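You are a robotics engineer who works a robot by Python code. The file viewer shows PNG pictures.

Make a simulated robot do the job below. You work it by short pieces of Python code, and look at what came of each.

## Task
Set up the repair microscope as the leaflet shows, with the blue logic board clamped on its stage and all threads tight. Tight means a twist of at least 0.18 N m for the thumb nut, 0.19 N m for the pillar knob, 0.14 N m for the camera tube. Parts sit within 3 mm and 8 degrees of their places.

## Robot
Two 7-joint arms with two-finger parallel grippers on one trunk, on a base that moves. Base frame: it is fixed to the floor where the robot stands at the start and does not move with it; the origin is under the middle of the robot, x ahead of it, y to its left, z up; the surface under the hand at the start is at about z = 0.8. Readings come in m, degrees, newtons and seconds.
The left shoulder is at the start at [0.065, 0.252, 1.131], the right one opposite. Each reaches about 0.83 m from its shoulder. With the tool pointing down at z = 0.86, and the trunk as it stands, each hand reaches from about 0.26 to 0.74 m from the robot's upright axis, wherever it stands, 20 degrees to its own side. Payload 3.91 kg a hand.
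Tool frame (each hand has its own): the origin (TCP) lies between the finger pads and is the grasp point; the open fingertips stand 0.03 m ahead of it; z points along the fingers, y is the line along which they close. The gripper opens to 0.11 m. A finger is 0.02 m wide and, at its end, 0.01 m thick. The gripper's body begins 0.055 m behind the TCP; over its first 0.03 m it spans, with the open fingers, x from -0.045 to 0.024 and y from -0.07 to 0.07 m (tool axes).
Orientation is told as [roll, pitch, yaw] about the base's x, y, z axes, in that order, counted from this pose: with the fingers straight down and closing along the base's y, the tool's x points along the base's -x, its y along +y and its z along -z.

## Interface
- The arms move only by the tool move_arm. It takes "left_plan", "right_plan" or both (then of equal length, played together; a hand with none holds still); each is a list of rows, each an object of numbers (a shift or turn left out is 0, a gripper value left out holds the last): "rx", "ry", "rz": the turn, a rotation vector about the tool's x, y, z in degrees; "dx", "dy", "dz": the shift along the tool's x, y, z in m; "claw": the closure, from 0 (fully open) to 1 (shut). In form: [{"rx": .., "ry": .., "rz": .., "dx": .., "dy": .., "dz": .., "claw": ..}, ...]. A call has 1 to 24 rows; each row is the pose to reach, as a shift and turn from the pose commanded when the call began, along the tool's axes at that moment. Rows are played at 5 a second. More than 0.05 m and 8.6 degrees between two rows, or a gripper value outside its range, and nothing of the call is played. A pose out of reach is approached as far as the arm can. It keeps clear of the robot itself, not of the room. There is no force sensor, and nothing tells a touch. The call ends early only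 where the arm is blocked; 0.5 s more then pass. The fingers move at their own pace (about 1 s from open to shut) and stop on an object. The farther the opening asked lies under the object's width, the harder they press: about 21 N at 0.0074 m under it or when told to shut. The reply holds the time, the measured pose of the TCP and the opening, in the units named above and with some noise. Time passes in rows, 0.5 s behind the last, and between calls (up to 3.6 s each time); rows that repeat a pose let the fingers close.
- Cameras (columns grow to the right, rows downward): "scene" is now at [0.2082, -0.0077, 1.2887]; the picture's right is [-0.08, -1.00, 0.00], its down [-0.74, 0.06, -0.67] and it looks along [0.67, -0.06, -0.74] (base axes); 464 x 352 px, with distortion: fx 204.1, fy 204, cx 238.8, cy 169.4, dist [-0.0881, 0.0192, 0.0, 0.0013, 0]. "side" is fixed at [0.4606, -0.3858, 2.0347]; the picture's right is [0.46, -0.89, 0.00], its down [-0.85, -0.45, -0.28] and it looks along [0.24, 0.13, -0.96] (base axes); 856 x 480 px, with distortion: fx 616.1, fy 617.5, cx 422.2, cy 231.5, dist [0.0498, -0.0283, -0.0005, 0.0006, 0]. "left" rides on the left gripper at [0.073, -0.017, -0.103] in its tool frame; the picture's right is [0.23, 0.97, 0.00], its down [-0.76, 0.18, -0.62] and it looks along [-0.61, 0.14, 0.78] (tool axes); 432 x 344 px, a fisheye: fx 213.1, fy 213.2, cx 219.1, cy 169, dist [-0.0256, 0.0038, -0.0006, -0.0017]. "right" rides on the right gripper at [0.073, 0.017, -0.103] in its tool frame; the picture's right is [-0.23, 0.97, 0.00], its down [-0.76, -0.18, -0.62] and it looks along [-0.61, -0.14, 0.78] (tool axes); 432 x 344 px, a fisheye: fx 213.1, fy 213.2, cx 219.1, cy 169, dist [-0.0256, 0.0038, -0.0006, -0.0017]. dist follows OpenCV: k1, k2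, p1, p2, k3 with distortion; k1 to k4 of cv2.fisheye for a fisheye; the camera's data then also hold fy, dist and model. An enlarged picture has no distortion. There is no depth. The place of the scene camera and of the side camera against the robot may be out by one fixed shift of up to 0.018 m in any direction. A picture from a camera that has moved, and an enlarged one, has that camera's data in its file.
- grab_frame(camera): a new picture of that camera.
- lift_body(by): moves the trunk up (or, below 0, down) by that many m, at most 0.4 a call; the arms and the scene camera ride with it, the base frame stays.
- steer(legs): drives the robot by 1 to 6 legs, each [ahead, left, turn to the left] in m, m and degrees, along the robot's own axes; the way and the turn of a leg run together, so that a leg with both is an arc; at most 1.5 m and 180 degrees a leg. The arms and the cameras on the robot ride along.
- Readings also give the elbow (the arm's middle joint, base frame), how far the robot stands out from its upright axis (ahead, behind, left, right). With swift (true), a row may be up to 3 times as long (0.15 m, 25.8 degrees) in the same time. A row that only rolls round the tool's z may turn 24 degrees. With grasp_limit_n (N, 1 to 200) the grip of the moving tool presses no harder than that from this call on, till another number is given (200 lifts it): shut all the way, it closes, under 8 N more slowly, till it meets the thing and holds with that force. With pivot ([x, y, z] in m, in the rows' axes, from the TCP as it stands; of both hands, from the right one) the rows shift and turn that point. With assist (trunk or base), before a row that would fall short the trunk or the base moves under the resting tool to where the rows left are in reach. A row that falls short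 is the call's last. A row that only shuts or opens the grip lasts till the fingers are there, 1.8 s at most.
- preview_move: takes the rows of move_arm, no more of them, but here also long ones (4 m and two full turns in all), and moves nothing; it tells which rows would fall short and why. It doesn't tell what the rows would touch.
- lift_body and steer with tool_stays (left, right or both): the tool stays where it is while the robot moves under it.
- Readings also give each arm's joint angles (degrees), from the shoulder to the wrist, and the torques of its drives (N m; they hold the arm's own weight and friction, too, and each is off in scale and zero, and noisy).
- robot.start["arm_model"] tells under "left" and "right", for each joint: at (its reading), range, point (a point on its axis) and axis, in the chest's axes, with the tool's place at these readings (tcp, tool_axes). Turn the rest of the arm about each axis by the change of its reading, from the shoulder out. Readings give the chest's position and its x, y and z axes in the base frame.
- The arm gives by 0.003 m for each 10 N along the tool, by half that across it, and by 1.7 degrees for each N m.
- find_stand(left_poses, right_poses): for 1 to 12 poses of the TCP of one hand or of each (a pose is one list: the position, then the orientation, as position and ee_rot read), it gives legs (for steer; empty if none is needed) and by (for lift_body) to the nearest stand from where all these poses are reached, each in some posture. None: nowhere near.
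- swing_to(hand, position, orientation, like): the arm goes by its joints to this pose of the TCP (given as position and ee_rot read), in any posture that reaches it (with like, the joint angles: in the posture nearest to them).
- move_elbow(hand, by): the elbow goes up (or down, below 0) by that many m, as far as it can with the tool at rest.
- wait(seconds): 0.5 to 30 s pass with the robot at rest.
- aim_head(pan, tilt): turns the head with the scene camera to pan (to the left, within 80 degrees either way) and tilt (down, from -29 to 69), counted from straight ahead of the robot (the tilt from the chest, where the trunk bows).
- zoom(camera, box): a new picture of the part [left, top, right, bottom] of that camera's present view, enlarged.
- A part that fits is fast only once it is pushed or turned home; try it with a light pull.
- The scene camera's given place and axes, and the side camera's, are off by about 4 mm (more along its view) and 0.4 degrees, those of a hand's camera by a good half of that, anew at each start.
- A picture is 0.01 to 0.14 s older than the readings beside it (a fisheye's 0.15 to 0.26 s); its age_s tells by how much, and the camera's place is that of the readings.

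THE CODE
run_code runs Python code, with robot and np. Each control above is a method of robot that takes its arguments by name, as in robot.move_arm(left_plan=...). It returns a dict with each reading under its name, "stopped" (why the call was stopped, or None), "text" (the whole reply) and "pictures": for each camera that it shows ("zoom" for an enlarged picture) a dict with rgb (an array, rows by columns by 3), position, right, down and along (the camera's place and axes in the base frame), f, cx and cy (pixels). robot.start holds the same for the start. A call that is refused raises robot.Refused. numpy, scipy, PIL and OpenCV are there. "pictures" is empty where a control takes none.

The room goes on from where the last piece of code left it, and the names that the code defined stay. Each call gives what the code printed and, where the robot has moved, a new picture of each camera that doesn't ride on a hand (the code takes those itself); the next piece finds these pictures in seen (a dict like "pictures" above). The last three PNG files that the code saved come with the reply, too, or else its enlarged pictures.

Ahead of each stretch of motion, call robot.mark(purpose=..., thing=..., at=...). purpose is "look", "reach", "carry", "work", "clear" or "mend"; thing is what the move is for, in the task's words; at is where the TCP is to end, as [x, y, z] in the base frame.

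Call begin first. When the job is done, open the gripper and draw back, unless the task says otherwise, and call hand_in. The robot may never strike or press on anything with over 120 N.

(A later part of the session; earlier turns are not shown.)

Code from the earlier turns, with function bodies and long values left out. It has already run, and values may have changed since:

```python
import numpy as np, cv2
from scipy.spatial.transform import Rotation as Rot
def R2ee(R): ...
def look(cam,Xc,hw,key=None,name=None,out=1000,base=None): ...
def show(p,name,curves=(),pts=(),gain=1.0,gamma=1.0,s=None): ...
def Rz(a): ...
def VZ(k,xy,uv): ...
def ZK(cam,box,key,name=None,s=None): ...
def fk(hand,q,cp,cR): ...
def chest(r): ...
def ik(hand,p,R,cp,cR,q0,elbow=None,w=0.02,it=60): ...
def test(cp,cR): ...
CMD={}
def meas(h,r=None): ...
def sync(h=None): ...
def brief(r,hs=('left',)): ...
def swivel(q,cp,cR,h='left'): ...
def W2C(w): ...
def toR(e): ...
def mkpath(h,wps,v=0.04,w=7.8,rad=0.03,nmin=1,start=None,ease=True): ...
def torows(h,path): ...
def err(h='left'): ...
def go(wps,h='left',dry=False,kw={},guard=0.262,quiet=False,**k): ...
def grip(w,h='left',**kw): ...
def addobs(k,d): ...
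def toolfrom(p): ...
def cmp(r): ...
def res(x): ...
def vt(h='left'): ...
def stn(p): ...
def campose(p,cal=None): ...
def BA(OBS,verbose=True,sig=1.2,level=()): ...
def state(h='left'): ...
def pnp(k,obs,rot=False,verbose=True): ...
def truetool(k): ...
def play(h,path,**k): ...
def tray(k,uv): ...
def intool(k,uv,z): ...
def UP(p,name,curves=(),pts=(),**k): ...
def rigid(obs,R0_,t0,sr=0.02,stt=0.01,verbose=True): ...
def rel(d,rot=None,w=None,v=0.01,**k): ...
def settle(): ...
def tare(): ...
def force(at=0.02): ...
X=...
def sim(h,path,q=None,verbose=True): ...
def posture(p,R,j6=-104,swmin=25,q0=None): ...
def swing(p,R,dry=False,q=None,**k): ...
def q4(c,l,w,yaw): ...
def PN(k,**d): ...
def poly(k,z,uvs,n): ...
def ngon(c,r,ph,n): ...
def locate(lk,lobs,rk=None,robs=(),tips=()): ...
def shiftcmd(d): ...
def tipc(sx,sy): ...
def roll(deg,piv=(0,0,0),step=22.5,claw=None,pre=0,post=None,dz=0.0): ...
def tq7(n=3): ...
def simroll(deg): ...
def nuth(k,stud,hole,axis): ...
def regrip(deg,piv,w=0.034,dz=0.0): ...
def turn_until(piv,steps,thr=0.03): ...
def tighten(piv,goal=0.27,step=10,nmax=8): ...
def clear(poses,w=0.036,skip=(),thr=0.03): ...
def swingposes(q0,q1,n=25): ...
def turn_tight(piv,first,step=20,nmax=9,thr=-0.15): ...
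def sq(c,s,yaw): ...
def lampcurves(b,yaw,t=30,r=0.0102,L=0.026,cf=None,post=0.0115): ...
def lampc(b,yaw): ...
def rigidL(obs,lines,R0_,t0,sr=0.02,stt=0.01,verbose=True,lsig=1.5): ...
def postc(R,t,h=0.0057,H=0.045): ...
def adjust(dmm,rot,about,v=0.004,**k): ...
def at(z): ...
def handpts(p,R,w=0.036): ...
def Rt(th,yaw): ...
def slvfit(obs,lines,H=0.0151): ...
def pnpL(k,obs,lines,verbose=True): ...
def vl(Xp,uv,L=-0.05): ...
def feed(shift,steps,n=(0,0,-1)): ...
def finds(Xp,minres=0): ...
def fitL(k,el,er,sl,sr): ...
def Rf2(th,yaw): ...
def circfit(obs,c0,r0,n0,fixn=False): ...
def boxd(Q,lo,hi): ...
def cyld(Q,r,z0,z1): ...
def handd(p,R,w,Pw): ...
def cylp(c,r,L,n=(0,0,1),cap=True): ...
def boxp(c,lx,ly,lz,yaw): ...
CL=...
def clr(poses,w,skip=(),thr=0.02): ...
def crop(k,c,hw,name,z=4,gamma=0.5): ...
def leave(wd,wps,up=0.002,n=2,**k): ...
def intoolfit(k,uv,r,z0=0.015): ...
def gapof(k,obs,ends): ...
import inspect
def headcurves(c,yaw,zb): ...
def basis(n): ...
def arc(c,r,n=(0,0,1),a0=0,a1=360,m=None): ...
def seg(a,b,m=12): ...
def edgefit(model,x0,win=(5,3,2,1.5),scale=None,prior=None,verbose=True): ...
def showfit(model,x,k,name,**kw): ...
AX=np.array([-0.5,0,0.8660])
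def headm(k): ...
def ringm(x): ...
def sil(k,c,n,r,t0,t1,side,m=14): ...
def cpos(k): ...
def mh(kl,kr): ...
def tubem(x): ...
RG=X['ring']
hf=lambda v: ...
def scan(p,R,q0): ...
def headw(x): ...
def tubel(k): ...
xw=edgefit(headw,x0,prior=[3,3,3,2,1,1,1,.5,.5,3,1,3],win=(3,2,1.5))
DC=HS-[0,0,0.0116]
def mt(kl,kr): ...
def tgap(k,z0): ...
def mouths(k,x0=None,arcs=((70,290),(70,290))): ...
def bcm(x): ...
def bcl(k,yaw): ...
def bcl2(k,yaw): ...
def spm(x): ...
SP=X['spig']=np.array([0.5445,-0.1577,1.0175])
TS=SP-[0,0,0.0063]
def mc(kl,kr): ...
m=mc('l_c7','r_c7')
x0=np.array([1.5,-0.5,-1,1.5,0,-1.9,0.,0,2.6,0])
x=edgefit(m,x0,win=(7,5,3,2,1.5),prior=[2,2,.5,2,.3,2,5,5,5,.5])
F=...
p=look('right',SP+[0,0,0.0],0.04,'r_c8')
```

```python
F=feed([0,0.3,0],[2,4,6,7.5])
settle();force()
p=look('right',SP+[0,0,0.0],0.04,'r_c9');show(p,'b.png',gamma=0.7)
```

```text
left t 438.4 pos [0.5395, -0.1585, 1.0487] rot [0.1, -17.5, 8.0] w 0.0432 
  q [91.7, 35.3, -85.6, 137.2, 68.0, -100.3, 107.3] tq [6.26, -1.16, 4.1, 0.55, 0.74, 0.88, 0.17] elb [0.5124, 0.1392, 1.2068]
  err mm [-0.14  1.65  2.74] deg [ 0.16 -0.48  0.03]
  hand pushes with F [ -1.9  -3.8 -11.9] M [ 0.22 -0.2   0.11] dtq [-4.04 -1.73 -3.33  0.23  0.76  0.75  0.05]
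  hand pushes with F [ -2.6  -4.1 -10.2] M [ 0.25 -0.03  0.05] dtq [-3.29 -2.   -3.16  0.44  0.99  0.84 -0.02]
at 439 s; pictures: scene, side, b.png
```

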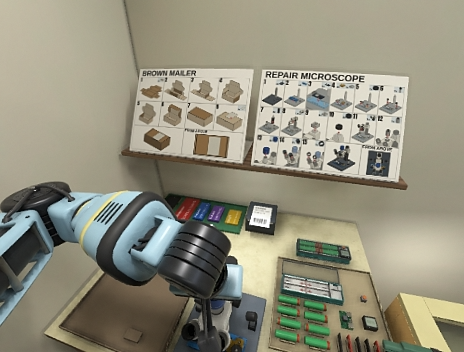

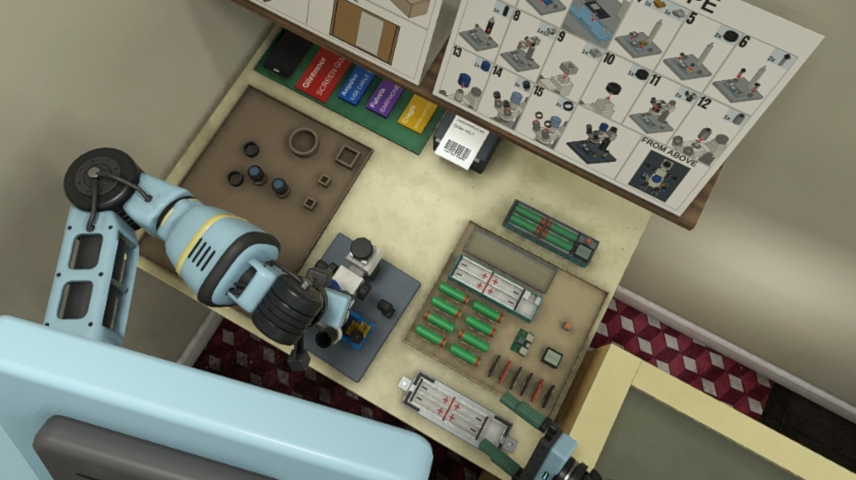

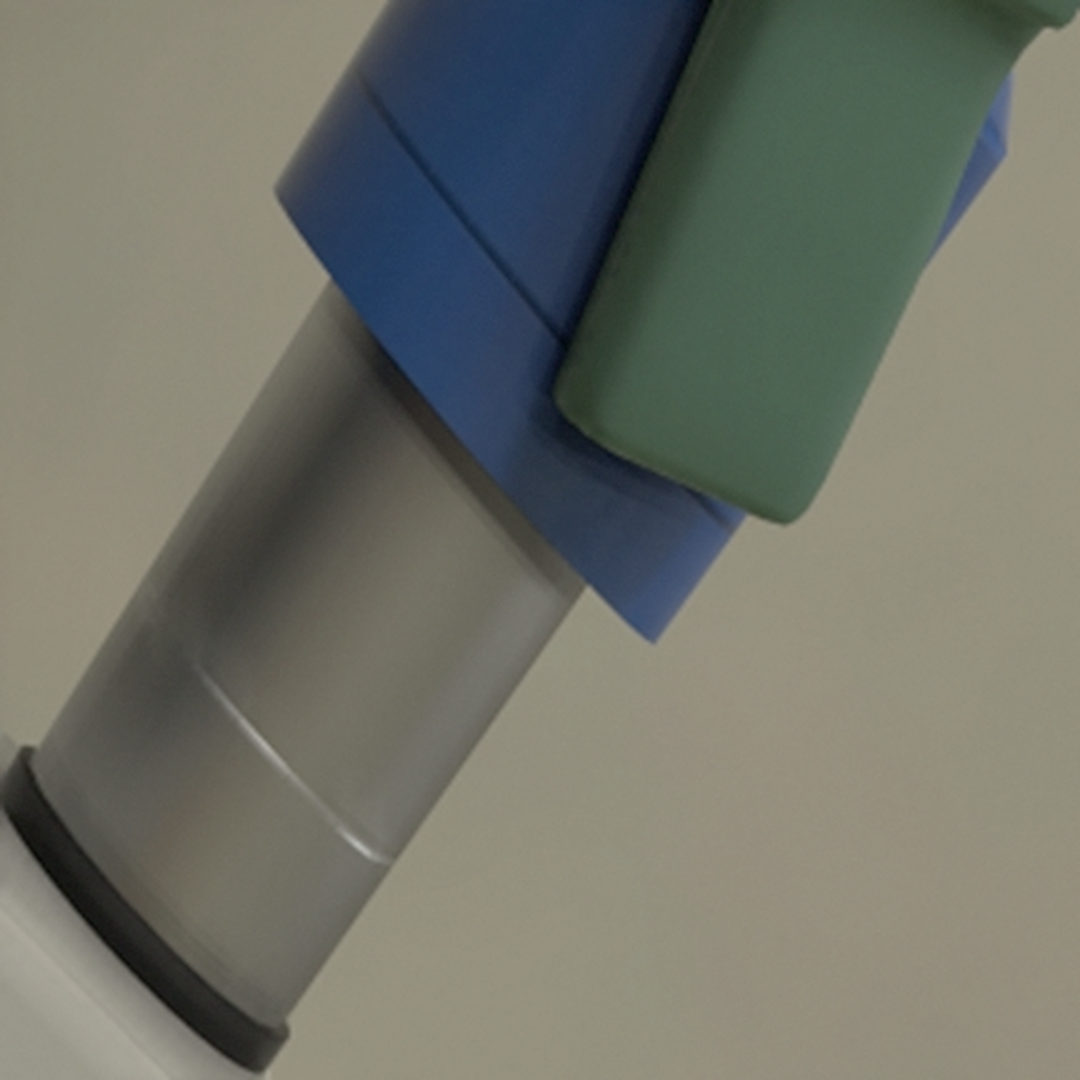

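```python
robot.mark(purpose='work',thing='camera',at=(CMD['left'][0]+[0,0,0.006]).tolist())
F=feed([0,0,0],[-3,-6.3])
p=look('right',SP+[0,0,0.0],0.04,'r_c10');show(p,'b.png',gamma=0.7)
```

```text
left t 439.6 pos [0.5394, -0.1591, 1.0504] rot [0.1, -17.2, 8.1] w 0.0432 
  q [91.9, 35.4, -85.4, 137.5, 68.5, -100.4, 107.5] tq [10.98, -0.94, 8.16, 1.2, 0.31, 0.2, 0.15] elb [0.5124, 0.1392, 1.2068]
  err mm [-0.24  1.05 -1.86] deg [ 0.12 -0.18  0.13]
  hand pushes with F [-3.1 -1.7  4.1] M [ 0.25 -0.02  0.1 ] dtq [ 0.68 -1.51  0.73  0.88  0.33  0.07  0.03]
at 440 s; pictures: scene, side, b.png
```

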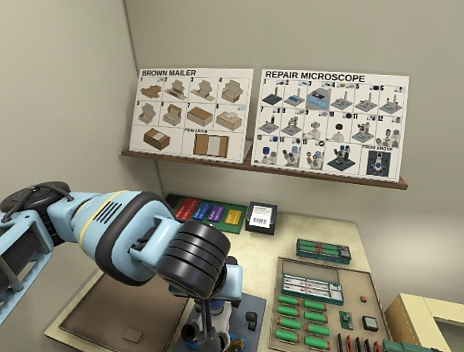

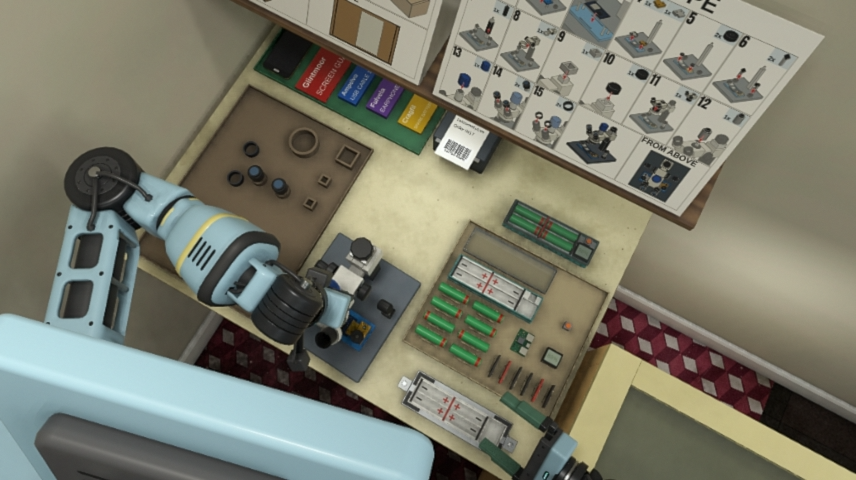

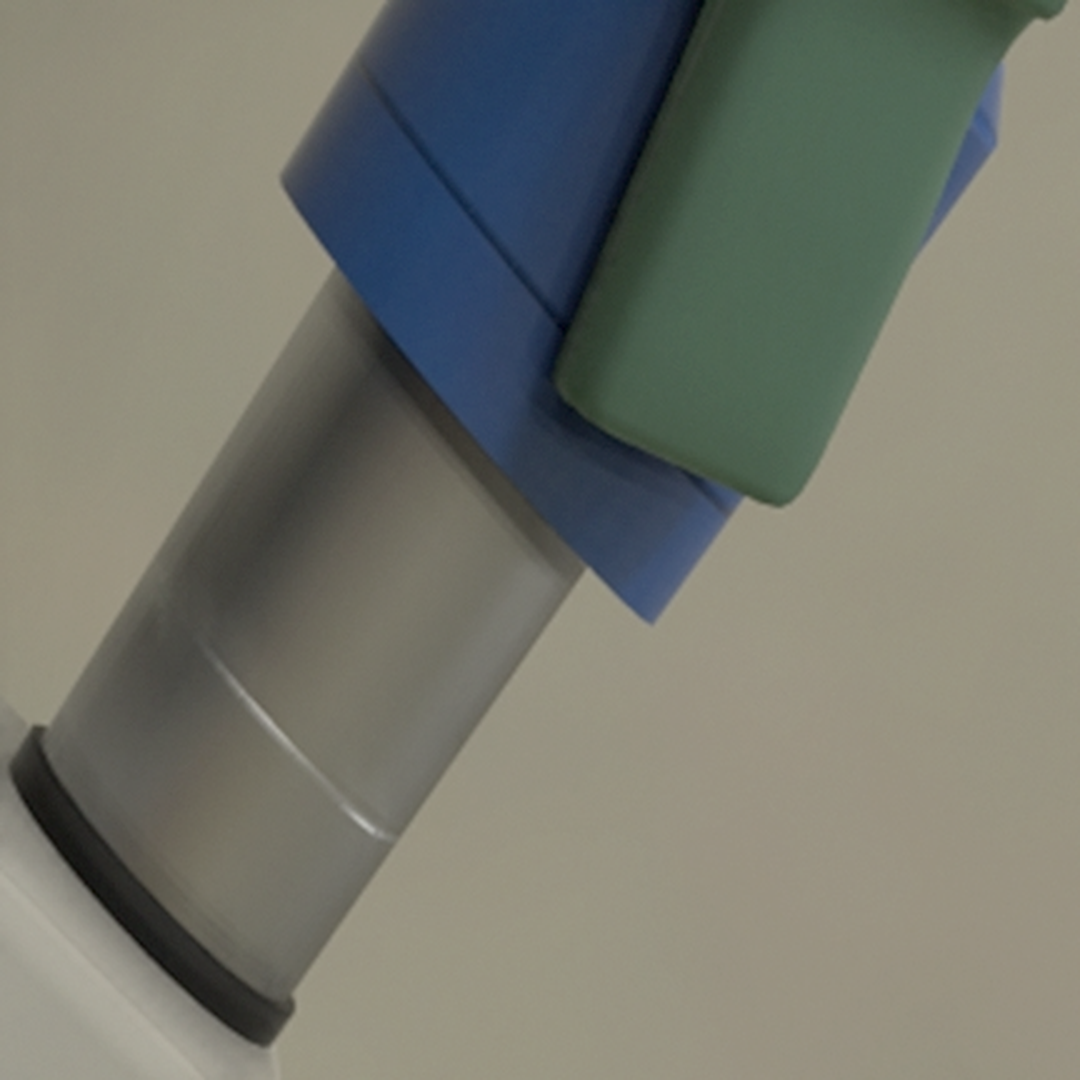

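```python
robot.mark(purpose='carry',thing='camera',at=(CMD['left'][0]+[0,0,-0.004]).tolist())
F=feed([0,0,0],[2,4.2])
p=look('right',RG+[0,0,0.04],0.075,'r_c11');show(p,'b.png',gamma=0.8)
p=look('side',np.array([0.715,0.145,0.83]),0.075,'sd_y1');show(p,'a.png',gamma=0.7)
p=look('scene',np.array([0.715,0.145,0.83]),0.09,'sc_y1');show(p,'c.png',gamma=0.7)
```

```text
left t 440.2 pos [0.5396, -0.159, 1.0499] rot [0.0, -17.2, 8.1] w 0.0431 
  q [91.7, 35.5, -85.4, 137.3, 68.3, -100.2, 107.2] tq [8.45, -0.95, 6.03, 1.19, 0.52, 0.4, 0.18] elb [0.5149, 0.1375, 1.208]
  err mm [-0.04  1.15  1.84] deg [ 0.03 -0.2   0.1 ]
  hand pushes with F [-3.3 -2.1 -3.8] M [ 0.23 -0.27  0.12] dtq [-1.85 -1.52 -1.4   0.87  0.54  0.27  0.06]
at 440 s; pictures: scene, side, b.png, a.png, c.png
```

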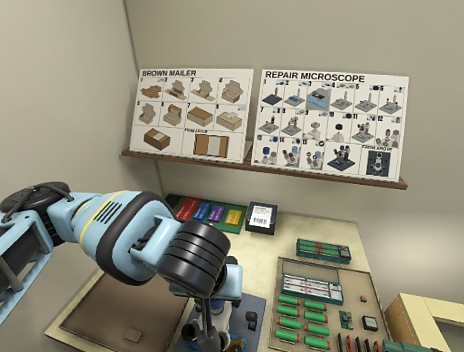

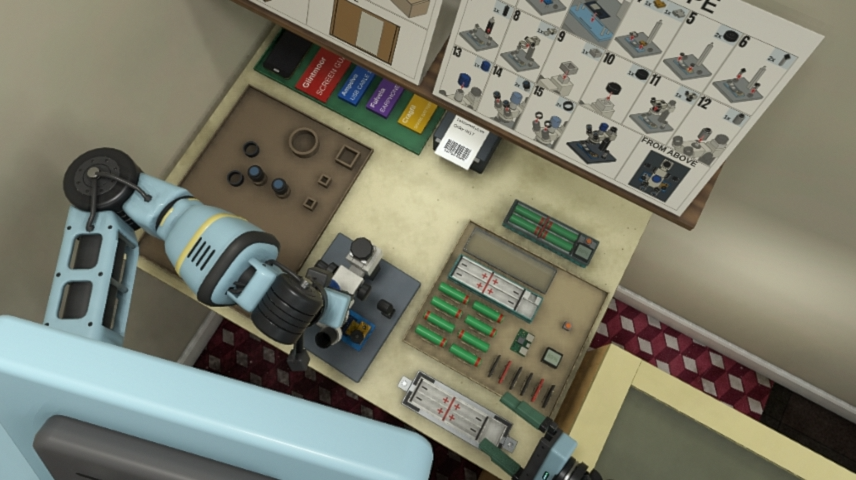

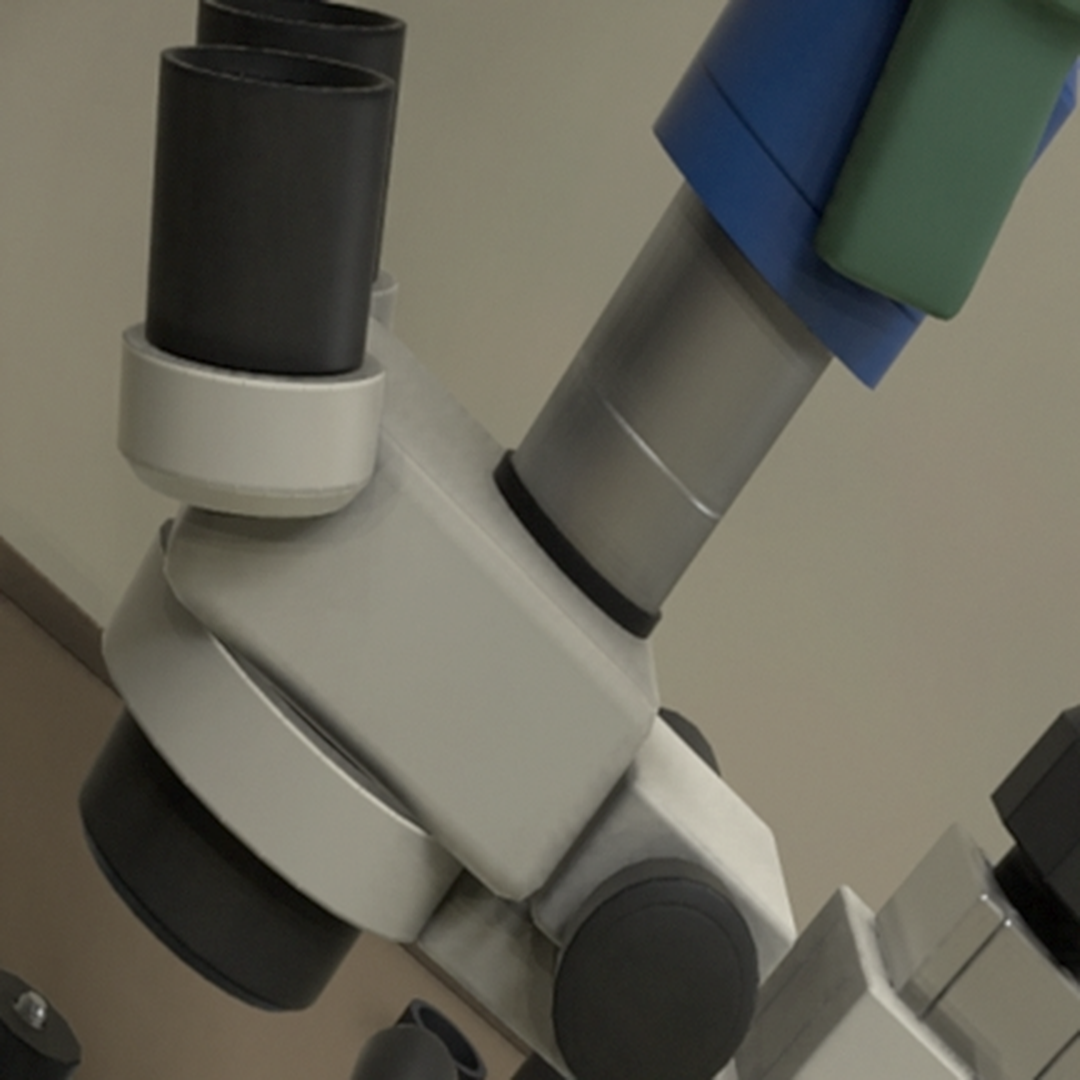

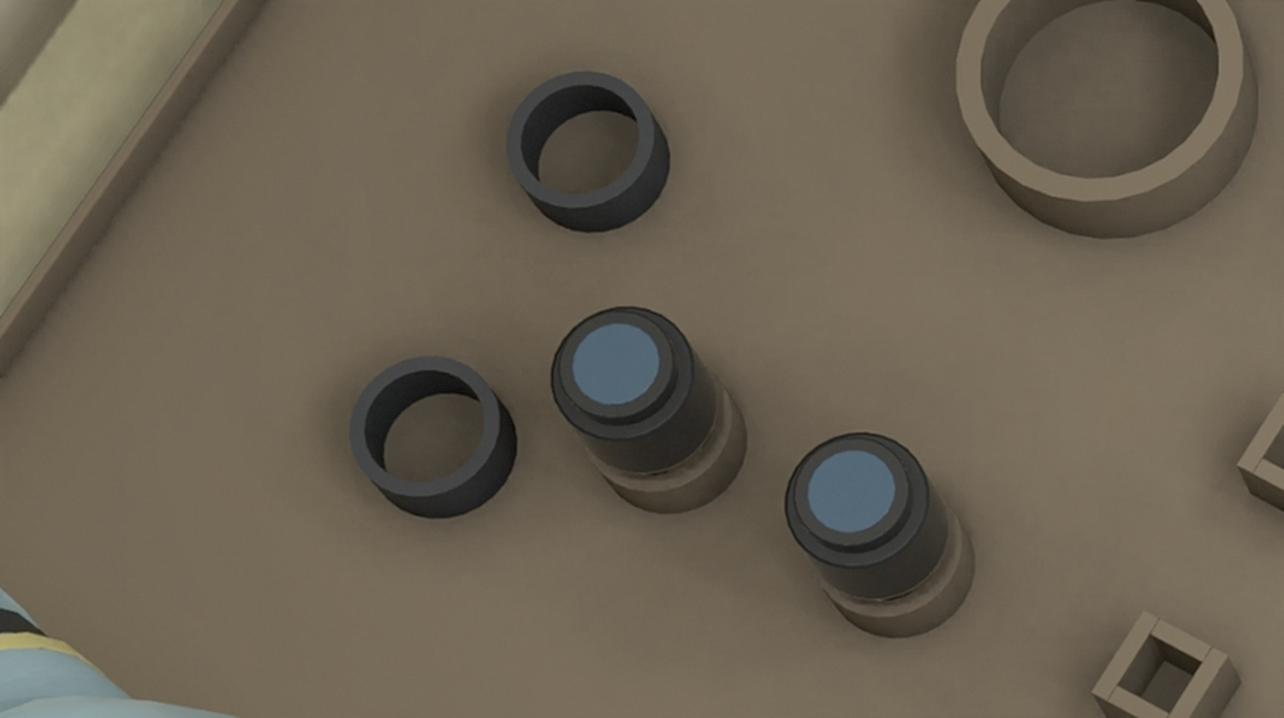

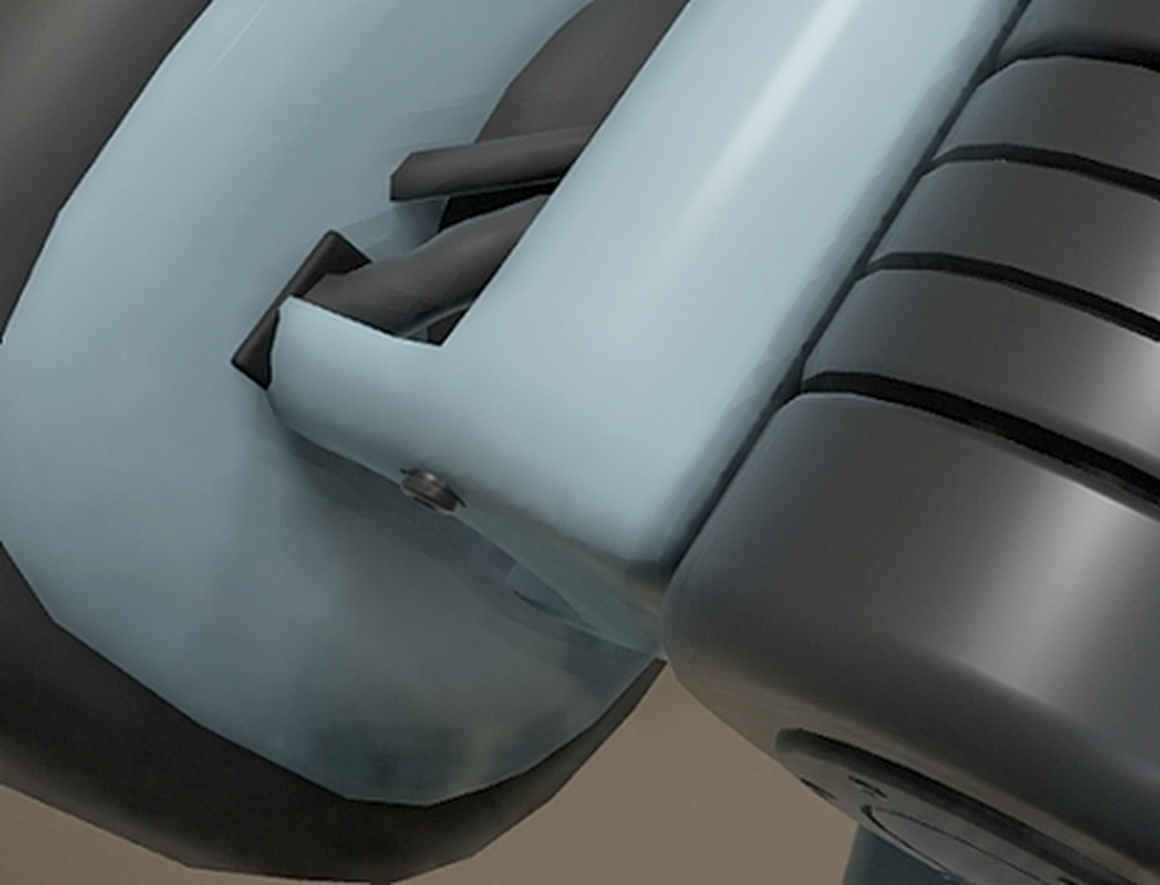

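```python
k='sd_y1'
def eyem(x):
    o=[]
    zt,zb1,zb0,rl,rs,rb,rst,zst=x[4:12]/1000
    for c in (x[0:2]/1000,x[2:4]/1000):
        C=lambda z:np.array([c[0],c[1],z])
        o+=[(k,arc(C(zt),rl),0),(k,arc(C(zb1),rb,a0=-40,a1=140),0),(k,arc(C(zb0),rb,a0=180,a1=300),0),(k,arc(C(0.8012),rst,a0=175,a1=310),0),(k,arc(C(zst),rst,a0=185,a1=300),0)]
    return o
x0=np.array([707.6,140.8,706.3,82.7,848.5,842,823,8.5,11.5,14.3,16,813])
xe=edgefit(eyem,x0,win=(4,3,2,1.5),prior=[2,2,2,2,3,3,3,1,1,1,1,3]);showfit(eyem,xe,k,'a.png',gamma=0.7)
def cupm(x):
    o=[]
    zt,ro,ri=x[4:7]/1000
    for c in (x[0:2]/1000,x[2:4]/1000):
        C=lambda z:np.array([c[0],c[1],z])
        o+=[(k,arc(C(zt),ro,a0=-35,a1=140),0),(k,arc(C(zt),ri),0),(k,arc(C(0.8012),ro,a0=165,a1=315),0),(k,arc(C(0.8012),ri,a0=10,a1=110),0)]
    return o
xc=edgefit(cupm,[756.5,191.5,685,185,815.5,15.5,12],win=(6,4,3,2,1.5),prior=[3,3,3,3,3,1,1]);showfit(cupm,xc,k,'b.png',gamma=0.7)
```

```text
fit [707.66 140.81 706.27  82.85 848.05 842.94 823.96   8.94  11.5   14.9   15.92 814.95] rms 0.19 used ['51/51', '25/25', '16/17', '19/19', '16/16', '51/51', '25/25', '16/17', '19/19', '16/16']
fit [755.36 189.91 683.84 184.1  814.81  15.94  12.69] rms 0.18 used ['25/25', '49/51', '21/21', '14/14', '25/25', '51/51', '21/21', '14/14']
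at 440 s; pictures: a.png, b.png
```

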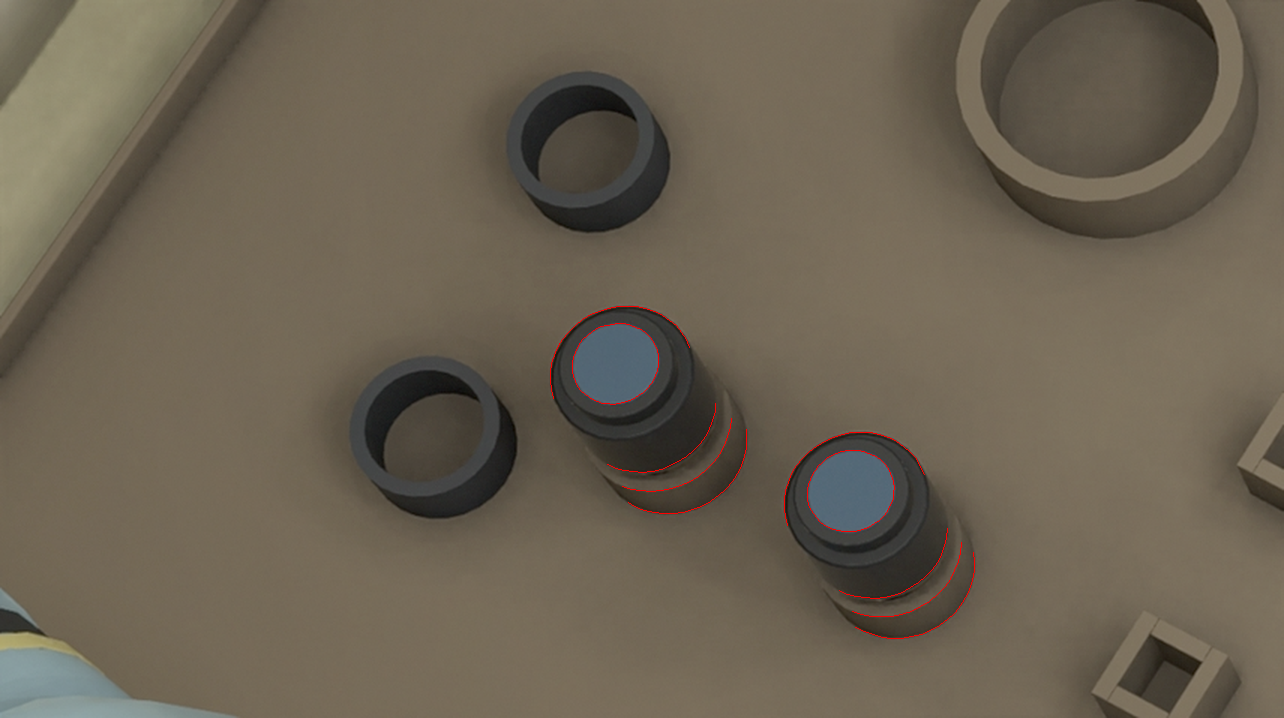

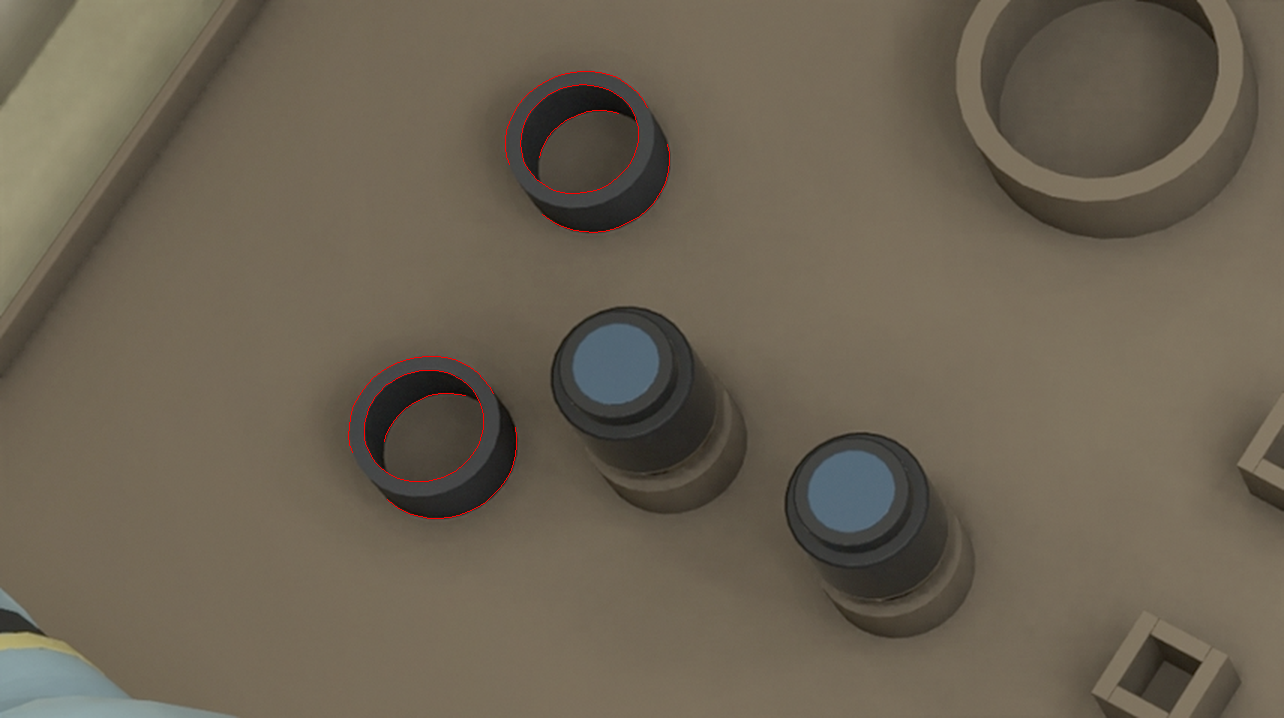

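```python
X['eyeL']=np.array([0.7077,0.1408,0.848]);X['eyeR']=np.array([0.7063,0.0829,0.848])
X['cup1']=np.array([0.7554,0.1899,0.8148]);X['cup2']=np.array([0.6838,0.1841,0.8148])
CL['bluecam']=cylp(np.array([0.5445,-0.1577,1.049]),0.022,0.038)
def Rtt(th,be,yaw):
    """fingers tilted th toward bearing be, hand yawed to about yaw"""
    return Rt(th,be)@Rz(-(yaw-be))
print(np.allclose(Rtt(15,15,-165),Rf2(15,15)),R2ee(Rtt(0,0,-60)))
def pickpose(c,ph,be,ztip,zmid):
    R=Rf2(ph,be);z=ztip+0.03*np.cos(np.radians(ph))
    return np.array([c[0],c[1],z])-Rz(be)@np.array([(z-zmid)*np.tan(np.radians(ph)),0,0]),R
ge,RE=pickpose(X['eyeR'],15,15,0.8275,0.835)
p0,R0_=CMD['left']
pathE=leave(0.06,[(p0+[0,0,0.02],R0_,0.06),(p0+[0,0.005,0.05],Rtt(15,8,0),0.06),(np.array([0.62,-0.04,1.07]),Rtt(13,10,-70),0.055),(np.array([0.685,0.06,0.96]),Rtt(15,15,-145),0.05),(ge+[0,0,0.035],RE,0.046,0.02)],up=0.0015)
o=sim('left',pathE);print(len(pathE));print([np.round(a,3).tolist() for a,b,c in pathE[:9]])
clr([(a,b) for a,b,c in pathE[3:]],0.055,thr=0.03);clr([(ge,RE),(ge+[0,0,0.015],RE)],0.042,thr=0.03)
qg=sim('left',mkpath('left',[(ge,RE)],start=(ge+[0,0,0.035],RE),v=0.02),q=o[0])[0]
HYAW=-5.3;Q=Rz(HYAW);AXW=Q@AX
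hs=np.array([0.5447,-0.1576,0.9866]);ML=hs+Q@np.array([-0.0667,0.030,0.0012]);MR=hs+Q@np.array([-0.0667,-0.030,0.0012])
ET=RE.T@(X['eyeR']-ge);EA=RE.T@np.array([0,0,1.]);print('eyepiece top in tool',ET,'axis',EA)
RP=Rt(15,HYAW);print(RP@EA,AXW)
lift=mkpath('left',[(ge+[0,0,0.035],RE,None,0.018),(np.array([0.69,0.05,0.96]),Rtt(15,15,-140))],start=(ge,RE))
ql=sim('left',lift,q=qg)[0]
for d in (0.08,0.10,0.12):
    D=np.array([d,0,0])
    for M in (ML,MR):
        tp=M+AXW*(0.047+0.004)-RP@ET+D
        pp_=mkpath('left',[(np.array([0.55,-0.04,1.06])+D,Rtt(14,0,-50)),(tp+AXW*0.02,RP),(tp,RP,None,0.012),(tp-AXW*0.03,RP)],start=(lift[-1][0],lift[-1][1]))
        sim('left',pp_,q=ql)
print(tp-D)
```

```text
True [  0.   0. -60.]
sim left rows 27 err 0.0000 elbow ymax 0.247 zmin 1.195 end [0.424 0.237 1.195] q [  87.   58. -102.   97.   65.  -61. -116.] j6 -102..-61 j7 -116..107 j2min 35
27
[[0.54, -0.16, 1.05], [0.54, -0.16, 1.05], [0.54, -0.16, 1.069], [0.542, -0.153, 1.093], [0.548, -0.143, 1.095], [0.557, -0.13, 1.092], [0.566, -0.117, 1.089], [0.575, -0.105, 1.086], [0.584, -0.092, 1.083]]
clr {'bluecam': (4.5, 'finger', 3), 'eyeL': (16.1, 'finger', 23), 'eyeR': (17.6, 'finger', 23)}
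clr {'eyeL': (6.3, 'finger', 0), 'eyeR': (5.8, 'finger', 0), 'floor': (23.9, 'finger', 0)}
sim left rows 3 err 0.0000 elbow ymax 0.235 zmin 1.180 end [0.43  0.229 1.18 ] q [  83.   56. -103.   94.   62.  -57. -116.] j6 -60..-57 j7 -116..-116 j2min 56
eyepiece top in tool [0.0034 0.     0.0097] axis [ 0.2588  0.     -0.9659]
[-0.4979  0.0462  0.866 ] [-0.4979  0.0462  0.866 ]
sim left rows 7 err 0.0000 elbow ymax 0.242 zmin 1.184 end [0.422 0.242 1.214] q [ 91.  59. -96. 107.  67. -71. -88.] j6 -71..-58 j7 -116..-88 j2min 56
sim left rows 21 err 0.0000 elbow ymax 0.242 zmin 1.187 end [0.473 0.191 1.187] q [ 85.  46. -85. 137.  64. -92.  84.] j6 -96..-72 j7 -83..87 j2min 46
sim left rows 21 err 0.0000 elbow ymax 0.242 zmin 1.179 end [0.514 0.132 1.179] q [ 86.  34. -86. 134.  63. -96.  92.] j6 -100..-72 j7 -83..96 j2min 33
sim left rows 21 err 0.0000 elbow ymax 0.241 zmin 1.188 end [0.476 0.189 1.188] q [ 86.  46. -85. 133.  64. -91.  81.] j6 -95..-72 j7 -83..84 j2min 46
sim left rows 21 err 0.0000 elbow ymax 0.241 zmin 1.180 end [0.514 0.132 1.18 ] q [ 86.  34. -86. 130.  64. -94.  89.] j6 -98..-72 j7 -83..92 j2min 34
sim left rows 21 err 0.0000 elbow ymax 0.241 zmin 1.189 end [0.479 0.186 1.189] q [ 86.  45. -84. 130.  65. -90.  78.] j6 -94..-72 j7 -84..81 j2min 45
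sim left rows 21 err 0.0000 elbow ymax 0.241 zmin 1.182 end [0.515 0.131 1.182] q [ 87.  34. -85. 126.  64. -93.  85.] j6 -97..-72 j7 -84..88 j2min 34
[ 0.4509 -0.179   1.0422]
at 440 s; pictures: none, as the robot has not moved
```

```python
ge,RE=pickpose(X['eyeR'],15,25,0.8275,0.835)
pathE=leave(0.06,[(p0+[0,0,0.02],R0_,0.06),(p0+[0,0.003,0.062],Rtt(15,8,2),0.06),(np.array([0.62,-0.04,1.08]),Rtt(13,15,-65),0.055),(np.array([0.685,0.06,0.96]),Rtt(15,25,-135),0.05),(ge+[0,0,0.033],RE,0.044,0.02)],up=0.0015,rad=0.015)
o=sim('left',pathE);print(len(pathE))
clr([(a,b) for a,b,c in pathE[4:]],0.055,thr=0.03);clr([(ge,RE),(ge+[0,0,0.015],RE)],0.040,thr=0.03)
robot.mark(purpose='reach',thing='eyepiece',at=ge.tolist())
r=play('left',pathE);settle();state()
def eyel(k):
    def m(x):
        c=x[:3]/1000
        return [(k,arc(c,0.00894),0),(k,arc(c-[0,0,0.005],0.0149,a0=120,a1=290),0)]
    return m
p=look('left',X['eyeR'],0.04,'l_y2')
xe2=edgefit(eyel('l_y2'),X['eyeR']*1000,win=(9,6,3,2),prior=[3,3,0.5]);showfit(eyel('l_y2'),xe2,'l_y2','a.png',gamma=0.7)
p=look('side',RG+[-0.012,0,0.04],0.062,'sd_y2');x=mouths('sd_y2',[544.8,-157.6,-5.3])
```

```text
sim left rows 26 err 0.0000 elbow ymax 0.243 zmin 1.191 end [0.43  0.232 1.191] q [  86.   57. -101.   97.   63.  -64. -106.] j6 -102..-64 j7 -106..107 j2min 35
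26
clr {'bluecam': (14.4, 'finger', 3), 'eyeL': (15.5, 'finger', 21), 'eyeR': (16.3, 'finger', 21)}
clr {'eyeL': (10.1, 'finger', 0), 'eyeR': (4.9, 'finger', 1), 'floor': (23.9, 'finger', 0)}
left t 446.5 pos [0.6999, 0.0811, 0.8898] rot [-0.1, 15.0, -155.1] w 0.044 
  q [88.0, 56.6, -103.5, 97.4, 63.6, -63.0, -104.7] tq [11.1, 1.65, 8.31, 0.33, 0.14, 0.35, 0.15] elb [0.4321, 0.2309, 1.1965]
  err mm [-1.18  0.63  0.32] deg [ 0.09  0.04 -0.07]
cam-cmd [-2.3 -0.3 -0.8] [0.09 0.06 0.08] read-cmd [-1.6  0.7  0.2]
fit [706.4   82.08 847.1 ] rms 0.35 used ['51/51', '24/24']
fit [ 544.29 -158.21   -5.35] rms 0.36 used ['31/31', '30/31']
barrel axis [ 525.673  -156.4674] ring [ 525.4 -156. ]
at 447 s; pictures: scene, side, a.png
```

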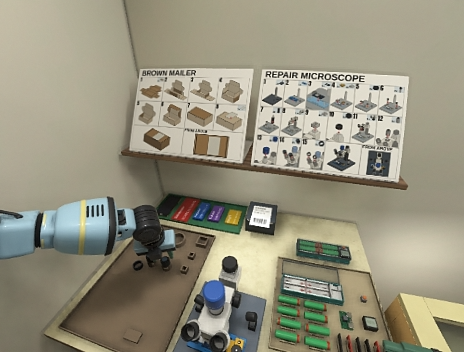

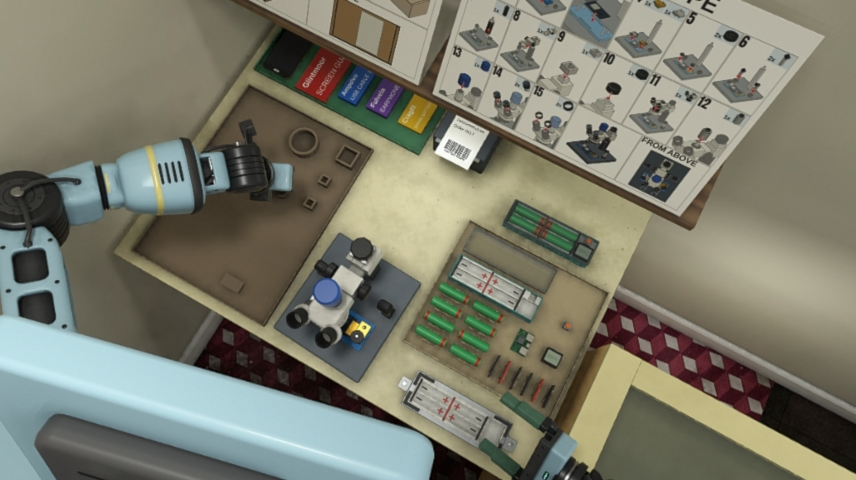

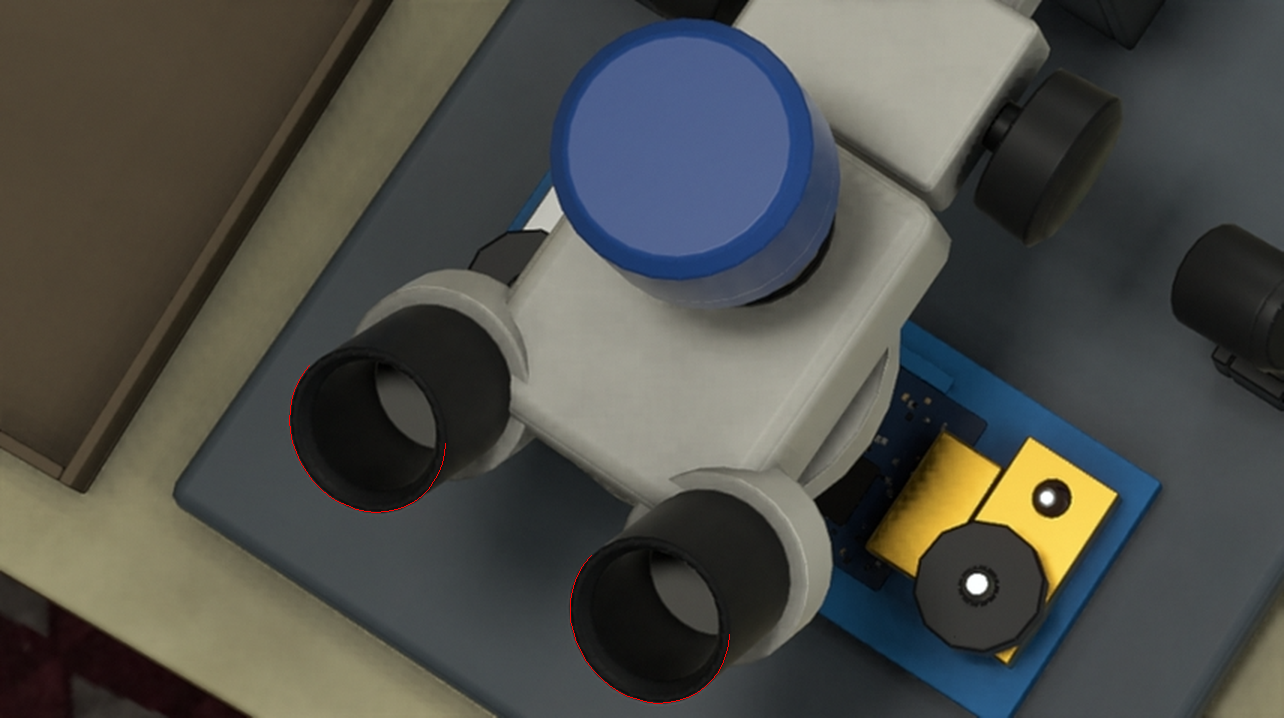

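```python
hs=np.array([x[0]/1000,x[1]/1000,0.9866]);HYAW=x[2];Q=Rz(HYAW);AXW=Q@AX
ML=hs+Q@np.array([xw[4]/1000,0.030,xw[5]/1000]);MR=hs+Q@np.array([xw[4]/1000,-0.030,xw[5]/1000]);print(ML,MR,AXW)
ge=ge+[0.0022,-0.0005,0]
robot.mark(purpose='reach',thing='eyepiece',at=ge.tolist())
r=go([(ge+[0,0,0.018],RE,0.042),(ge,RE,0.039,0.01)],v=0.015)
r=grip(0);settle();state()
p=look('left',X['eyeR']-[0,0,0.01],0.035,'l_y3')
xe3=edgefit(eyel('l_y3'),X['eyeR']*1000,win=(9,6,3,2),prior=[3,3,0.7]);showfit(eyel('l_y3'),xe3,'l_y3','a.png',gamma=0.7)
tp,tR=truetool('l_y3');ET=tR.T@(xe3/1000-tp);EA=tR.T@np.array([0,0,1.]);print(ET,EA)
```

```text
[ 0.4807 -0.1221  0.9878] [ 0.4751 -0.1819  0.9878] [-0.4978  0.0466  0.866 ]
left t 448.1 pos [0.7022, 0.0793, 0.857] rot [0.0, 15.0, -155.0] w 0.0392 
  q [85.8, 53.9, -105.8, 93.1, 62.4, -58.6, -103.8] tq [11.49, 2.55, 7.77, 0.32, -0.01, 0.37, 0.06] elb [0.4382, 0.2219, 1.1816]
  err mm [-1.08 -0.67  0.52] deg [ 0.  0. -0.]
left t 448.6 pos [0.7022, 0.0794, 0.857] rot [0.0, 15.0, -155.0] w 0.0289 
  q [85.8, 53.9, -105.8, 93.1, 62.4, -58.6, -103.8] tq [11.56, 2.03, 7.79, 0.55, 0.07, 0.33, 0.13] elb [0.4391, 0.2229, 1.1842]
  err mm [-1.08 -0.57  0.52] deg [ 0.  0. -0.]
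cam-cmd [-0.7 -0.2 -0.4] [0.12 0.14 0.08] read-cmd [-1.1 -0.6  0.5]
fit [706.88  81.61 847.28] rms 0.52 used ['51/51', '22/24']
[0.0022 0.0002 0.0097] [ 0.2575 -0.0029 -0.9663]
at 449 s; pictures: scene, side, a.png
```

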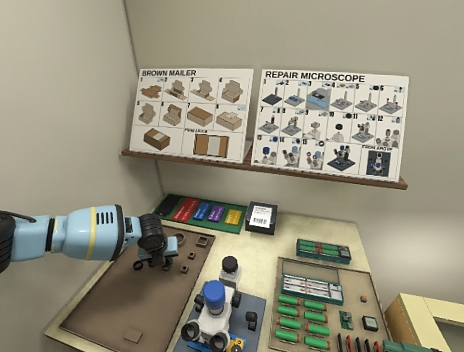

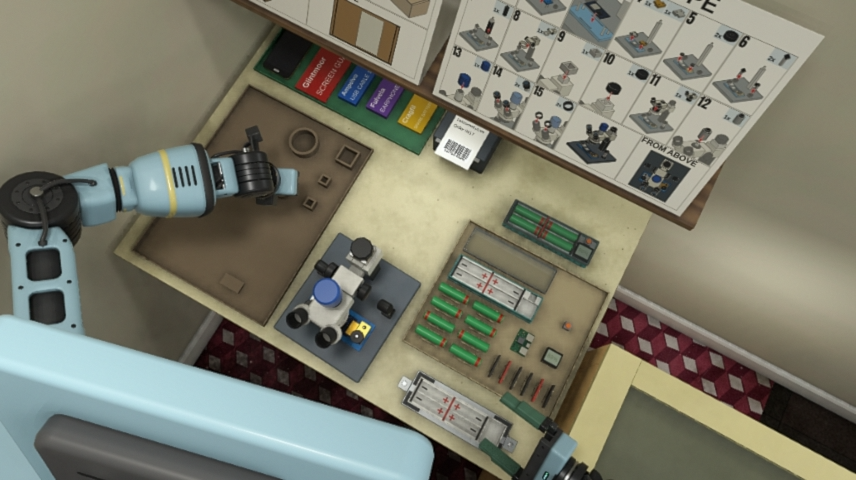

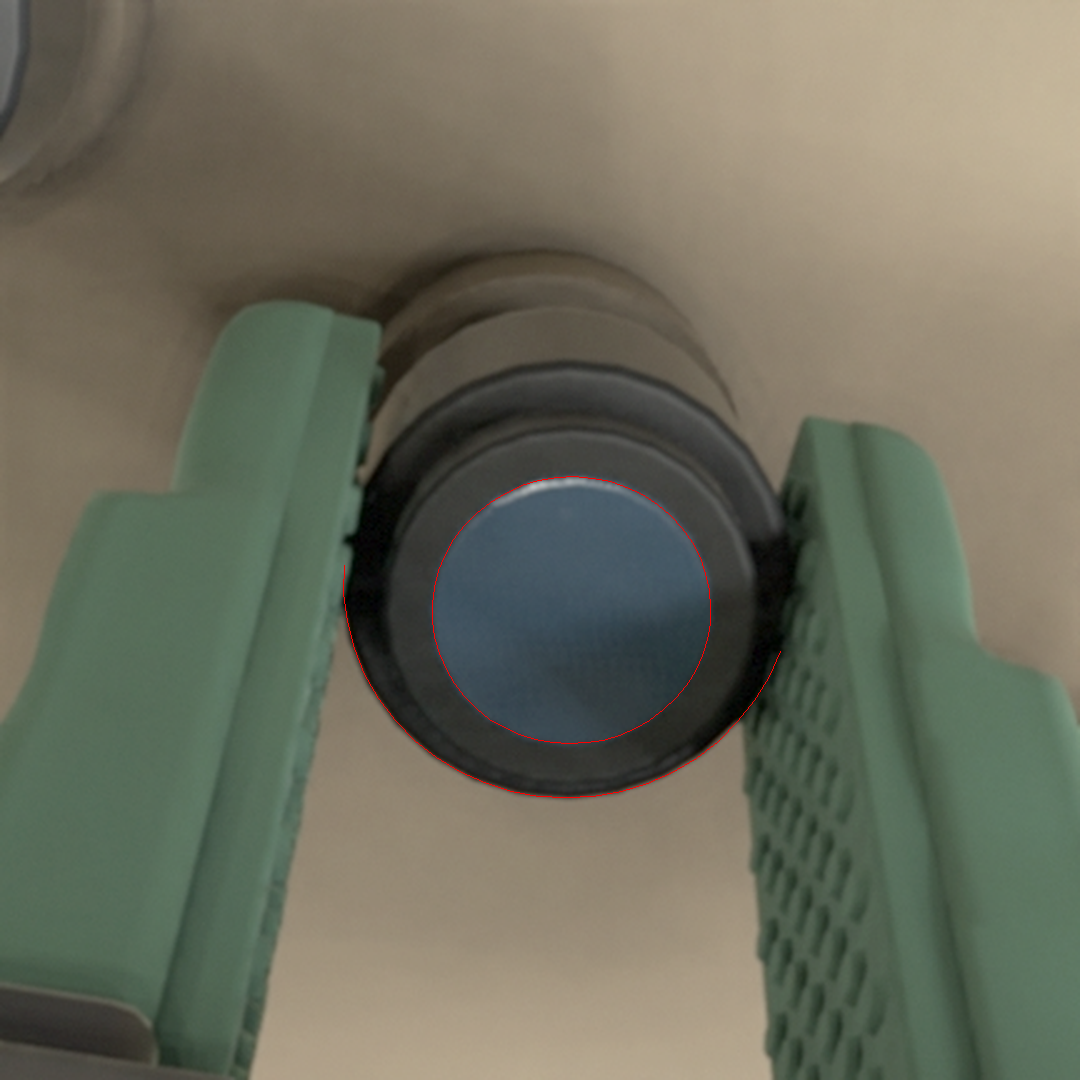

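```python
RP=Rt(15,HYAW)
tp=ML+AXW*(0.047+0.005)-RP@ET
robot.mark(purpose='carry',thing='eyepiece',at=(tp-AXW*0.027).tolist())
lift=mkpath('left',[(ge+[0,0,0.035],RE,None,0.016),(np.array([0.685,0.04,0.99]),Rtt(15,20,-115))],rad=0.012)
sim('left',lift)
r0=play('left',lift)
c0,C0=chest(r0)
r=robot.steer(legs=[[-0.09,0,0]])
print(r['text'][:1500])
c1,C1=chest(r)
print(c1-c0,Rot.from_matrix(C1@C0.T).as_rotvec(degrees=True))
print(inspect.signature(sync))
```

```text
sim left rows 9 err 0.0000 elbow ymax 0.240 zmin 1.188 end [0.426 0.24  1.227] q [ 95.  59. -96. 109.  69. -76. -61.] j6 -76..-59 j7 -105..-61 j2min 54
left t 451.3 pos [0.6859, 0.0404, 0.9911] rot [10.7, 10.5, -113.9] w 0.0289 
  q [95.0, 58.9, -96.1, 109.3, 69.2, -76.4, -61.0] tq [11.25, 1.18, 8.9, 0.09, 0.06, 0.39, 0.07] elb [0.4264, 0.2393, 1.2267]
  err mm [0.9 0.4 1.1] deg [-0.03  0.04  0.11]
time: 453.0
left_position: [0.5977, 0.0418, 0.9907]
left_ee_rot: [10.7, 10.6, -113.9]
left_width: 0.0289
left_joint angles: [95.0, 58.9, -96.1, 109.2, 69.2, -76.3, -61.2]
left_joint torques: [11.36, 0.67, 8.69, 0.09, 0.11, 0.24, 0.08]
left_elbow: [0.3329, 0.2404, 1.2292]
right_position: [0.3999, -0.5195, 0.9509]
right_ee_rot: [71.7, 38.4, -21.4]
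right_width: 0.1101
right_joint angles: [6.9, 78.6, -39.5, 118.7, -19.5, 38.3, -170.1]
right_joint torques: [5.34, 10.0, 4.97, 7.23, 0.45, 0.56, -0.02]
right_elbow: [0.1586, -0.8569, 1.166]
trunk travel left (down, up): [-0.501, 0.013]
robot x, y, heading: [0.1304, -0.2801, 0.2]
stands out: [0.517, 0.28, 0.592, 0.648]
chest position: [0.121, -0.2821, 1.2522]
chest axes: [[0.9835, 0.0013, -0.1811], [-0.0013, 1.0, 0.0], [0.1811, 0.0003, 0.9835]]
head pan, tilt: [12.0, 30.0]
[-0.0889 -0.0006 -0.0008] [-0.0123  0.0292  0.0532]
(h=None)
at 453 s; pictures: scene, side
```

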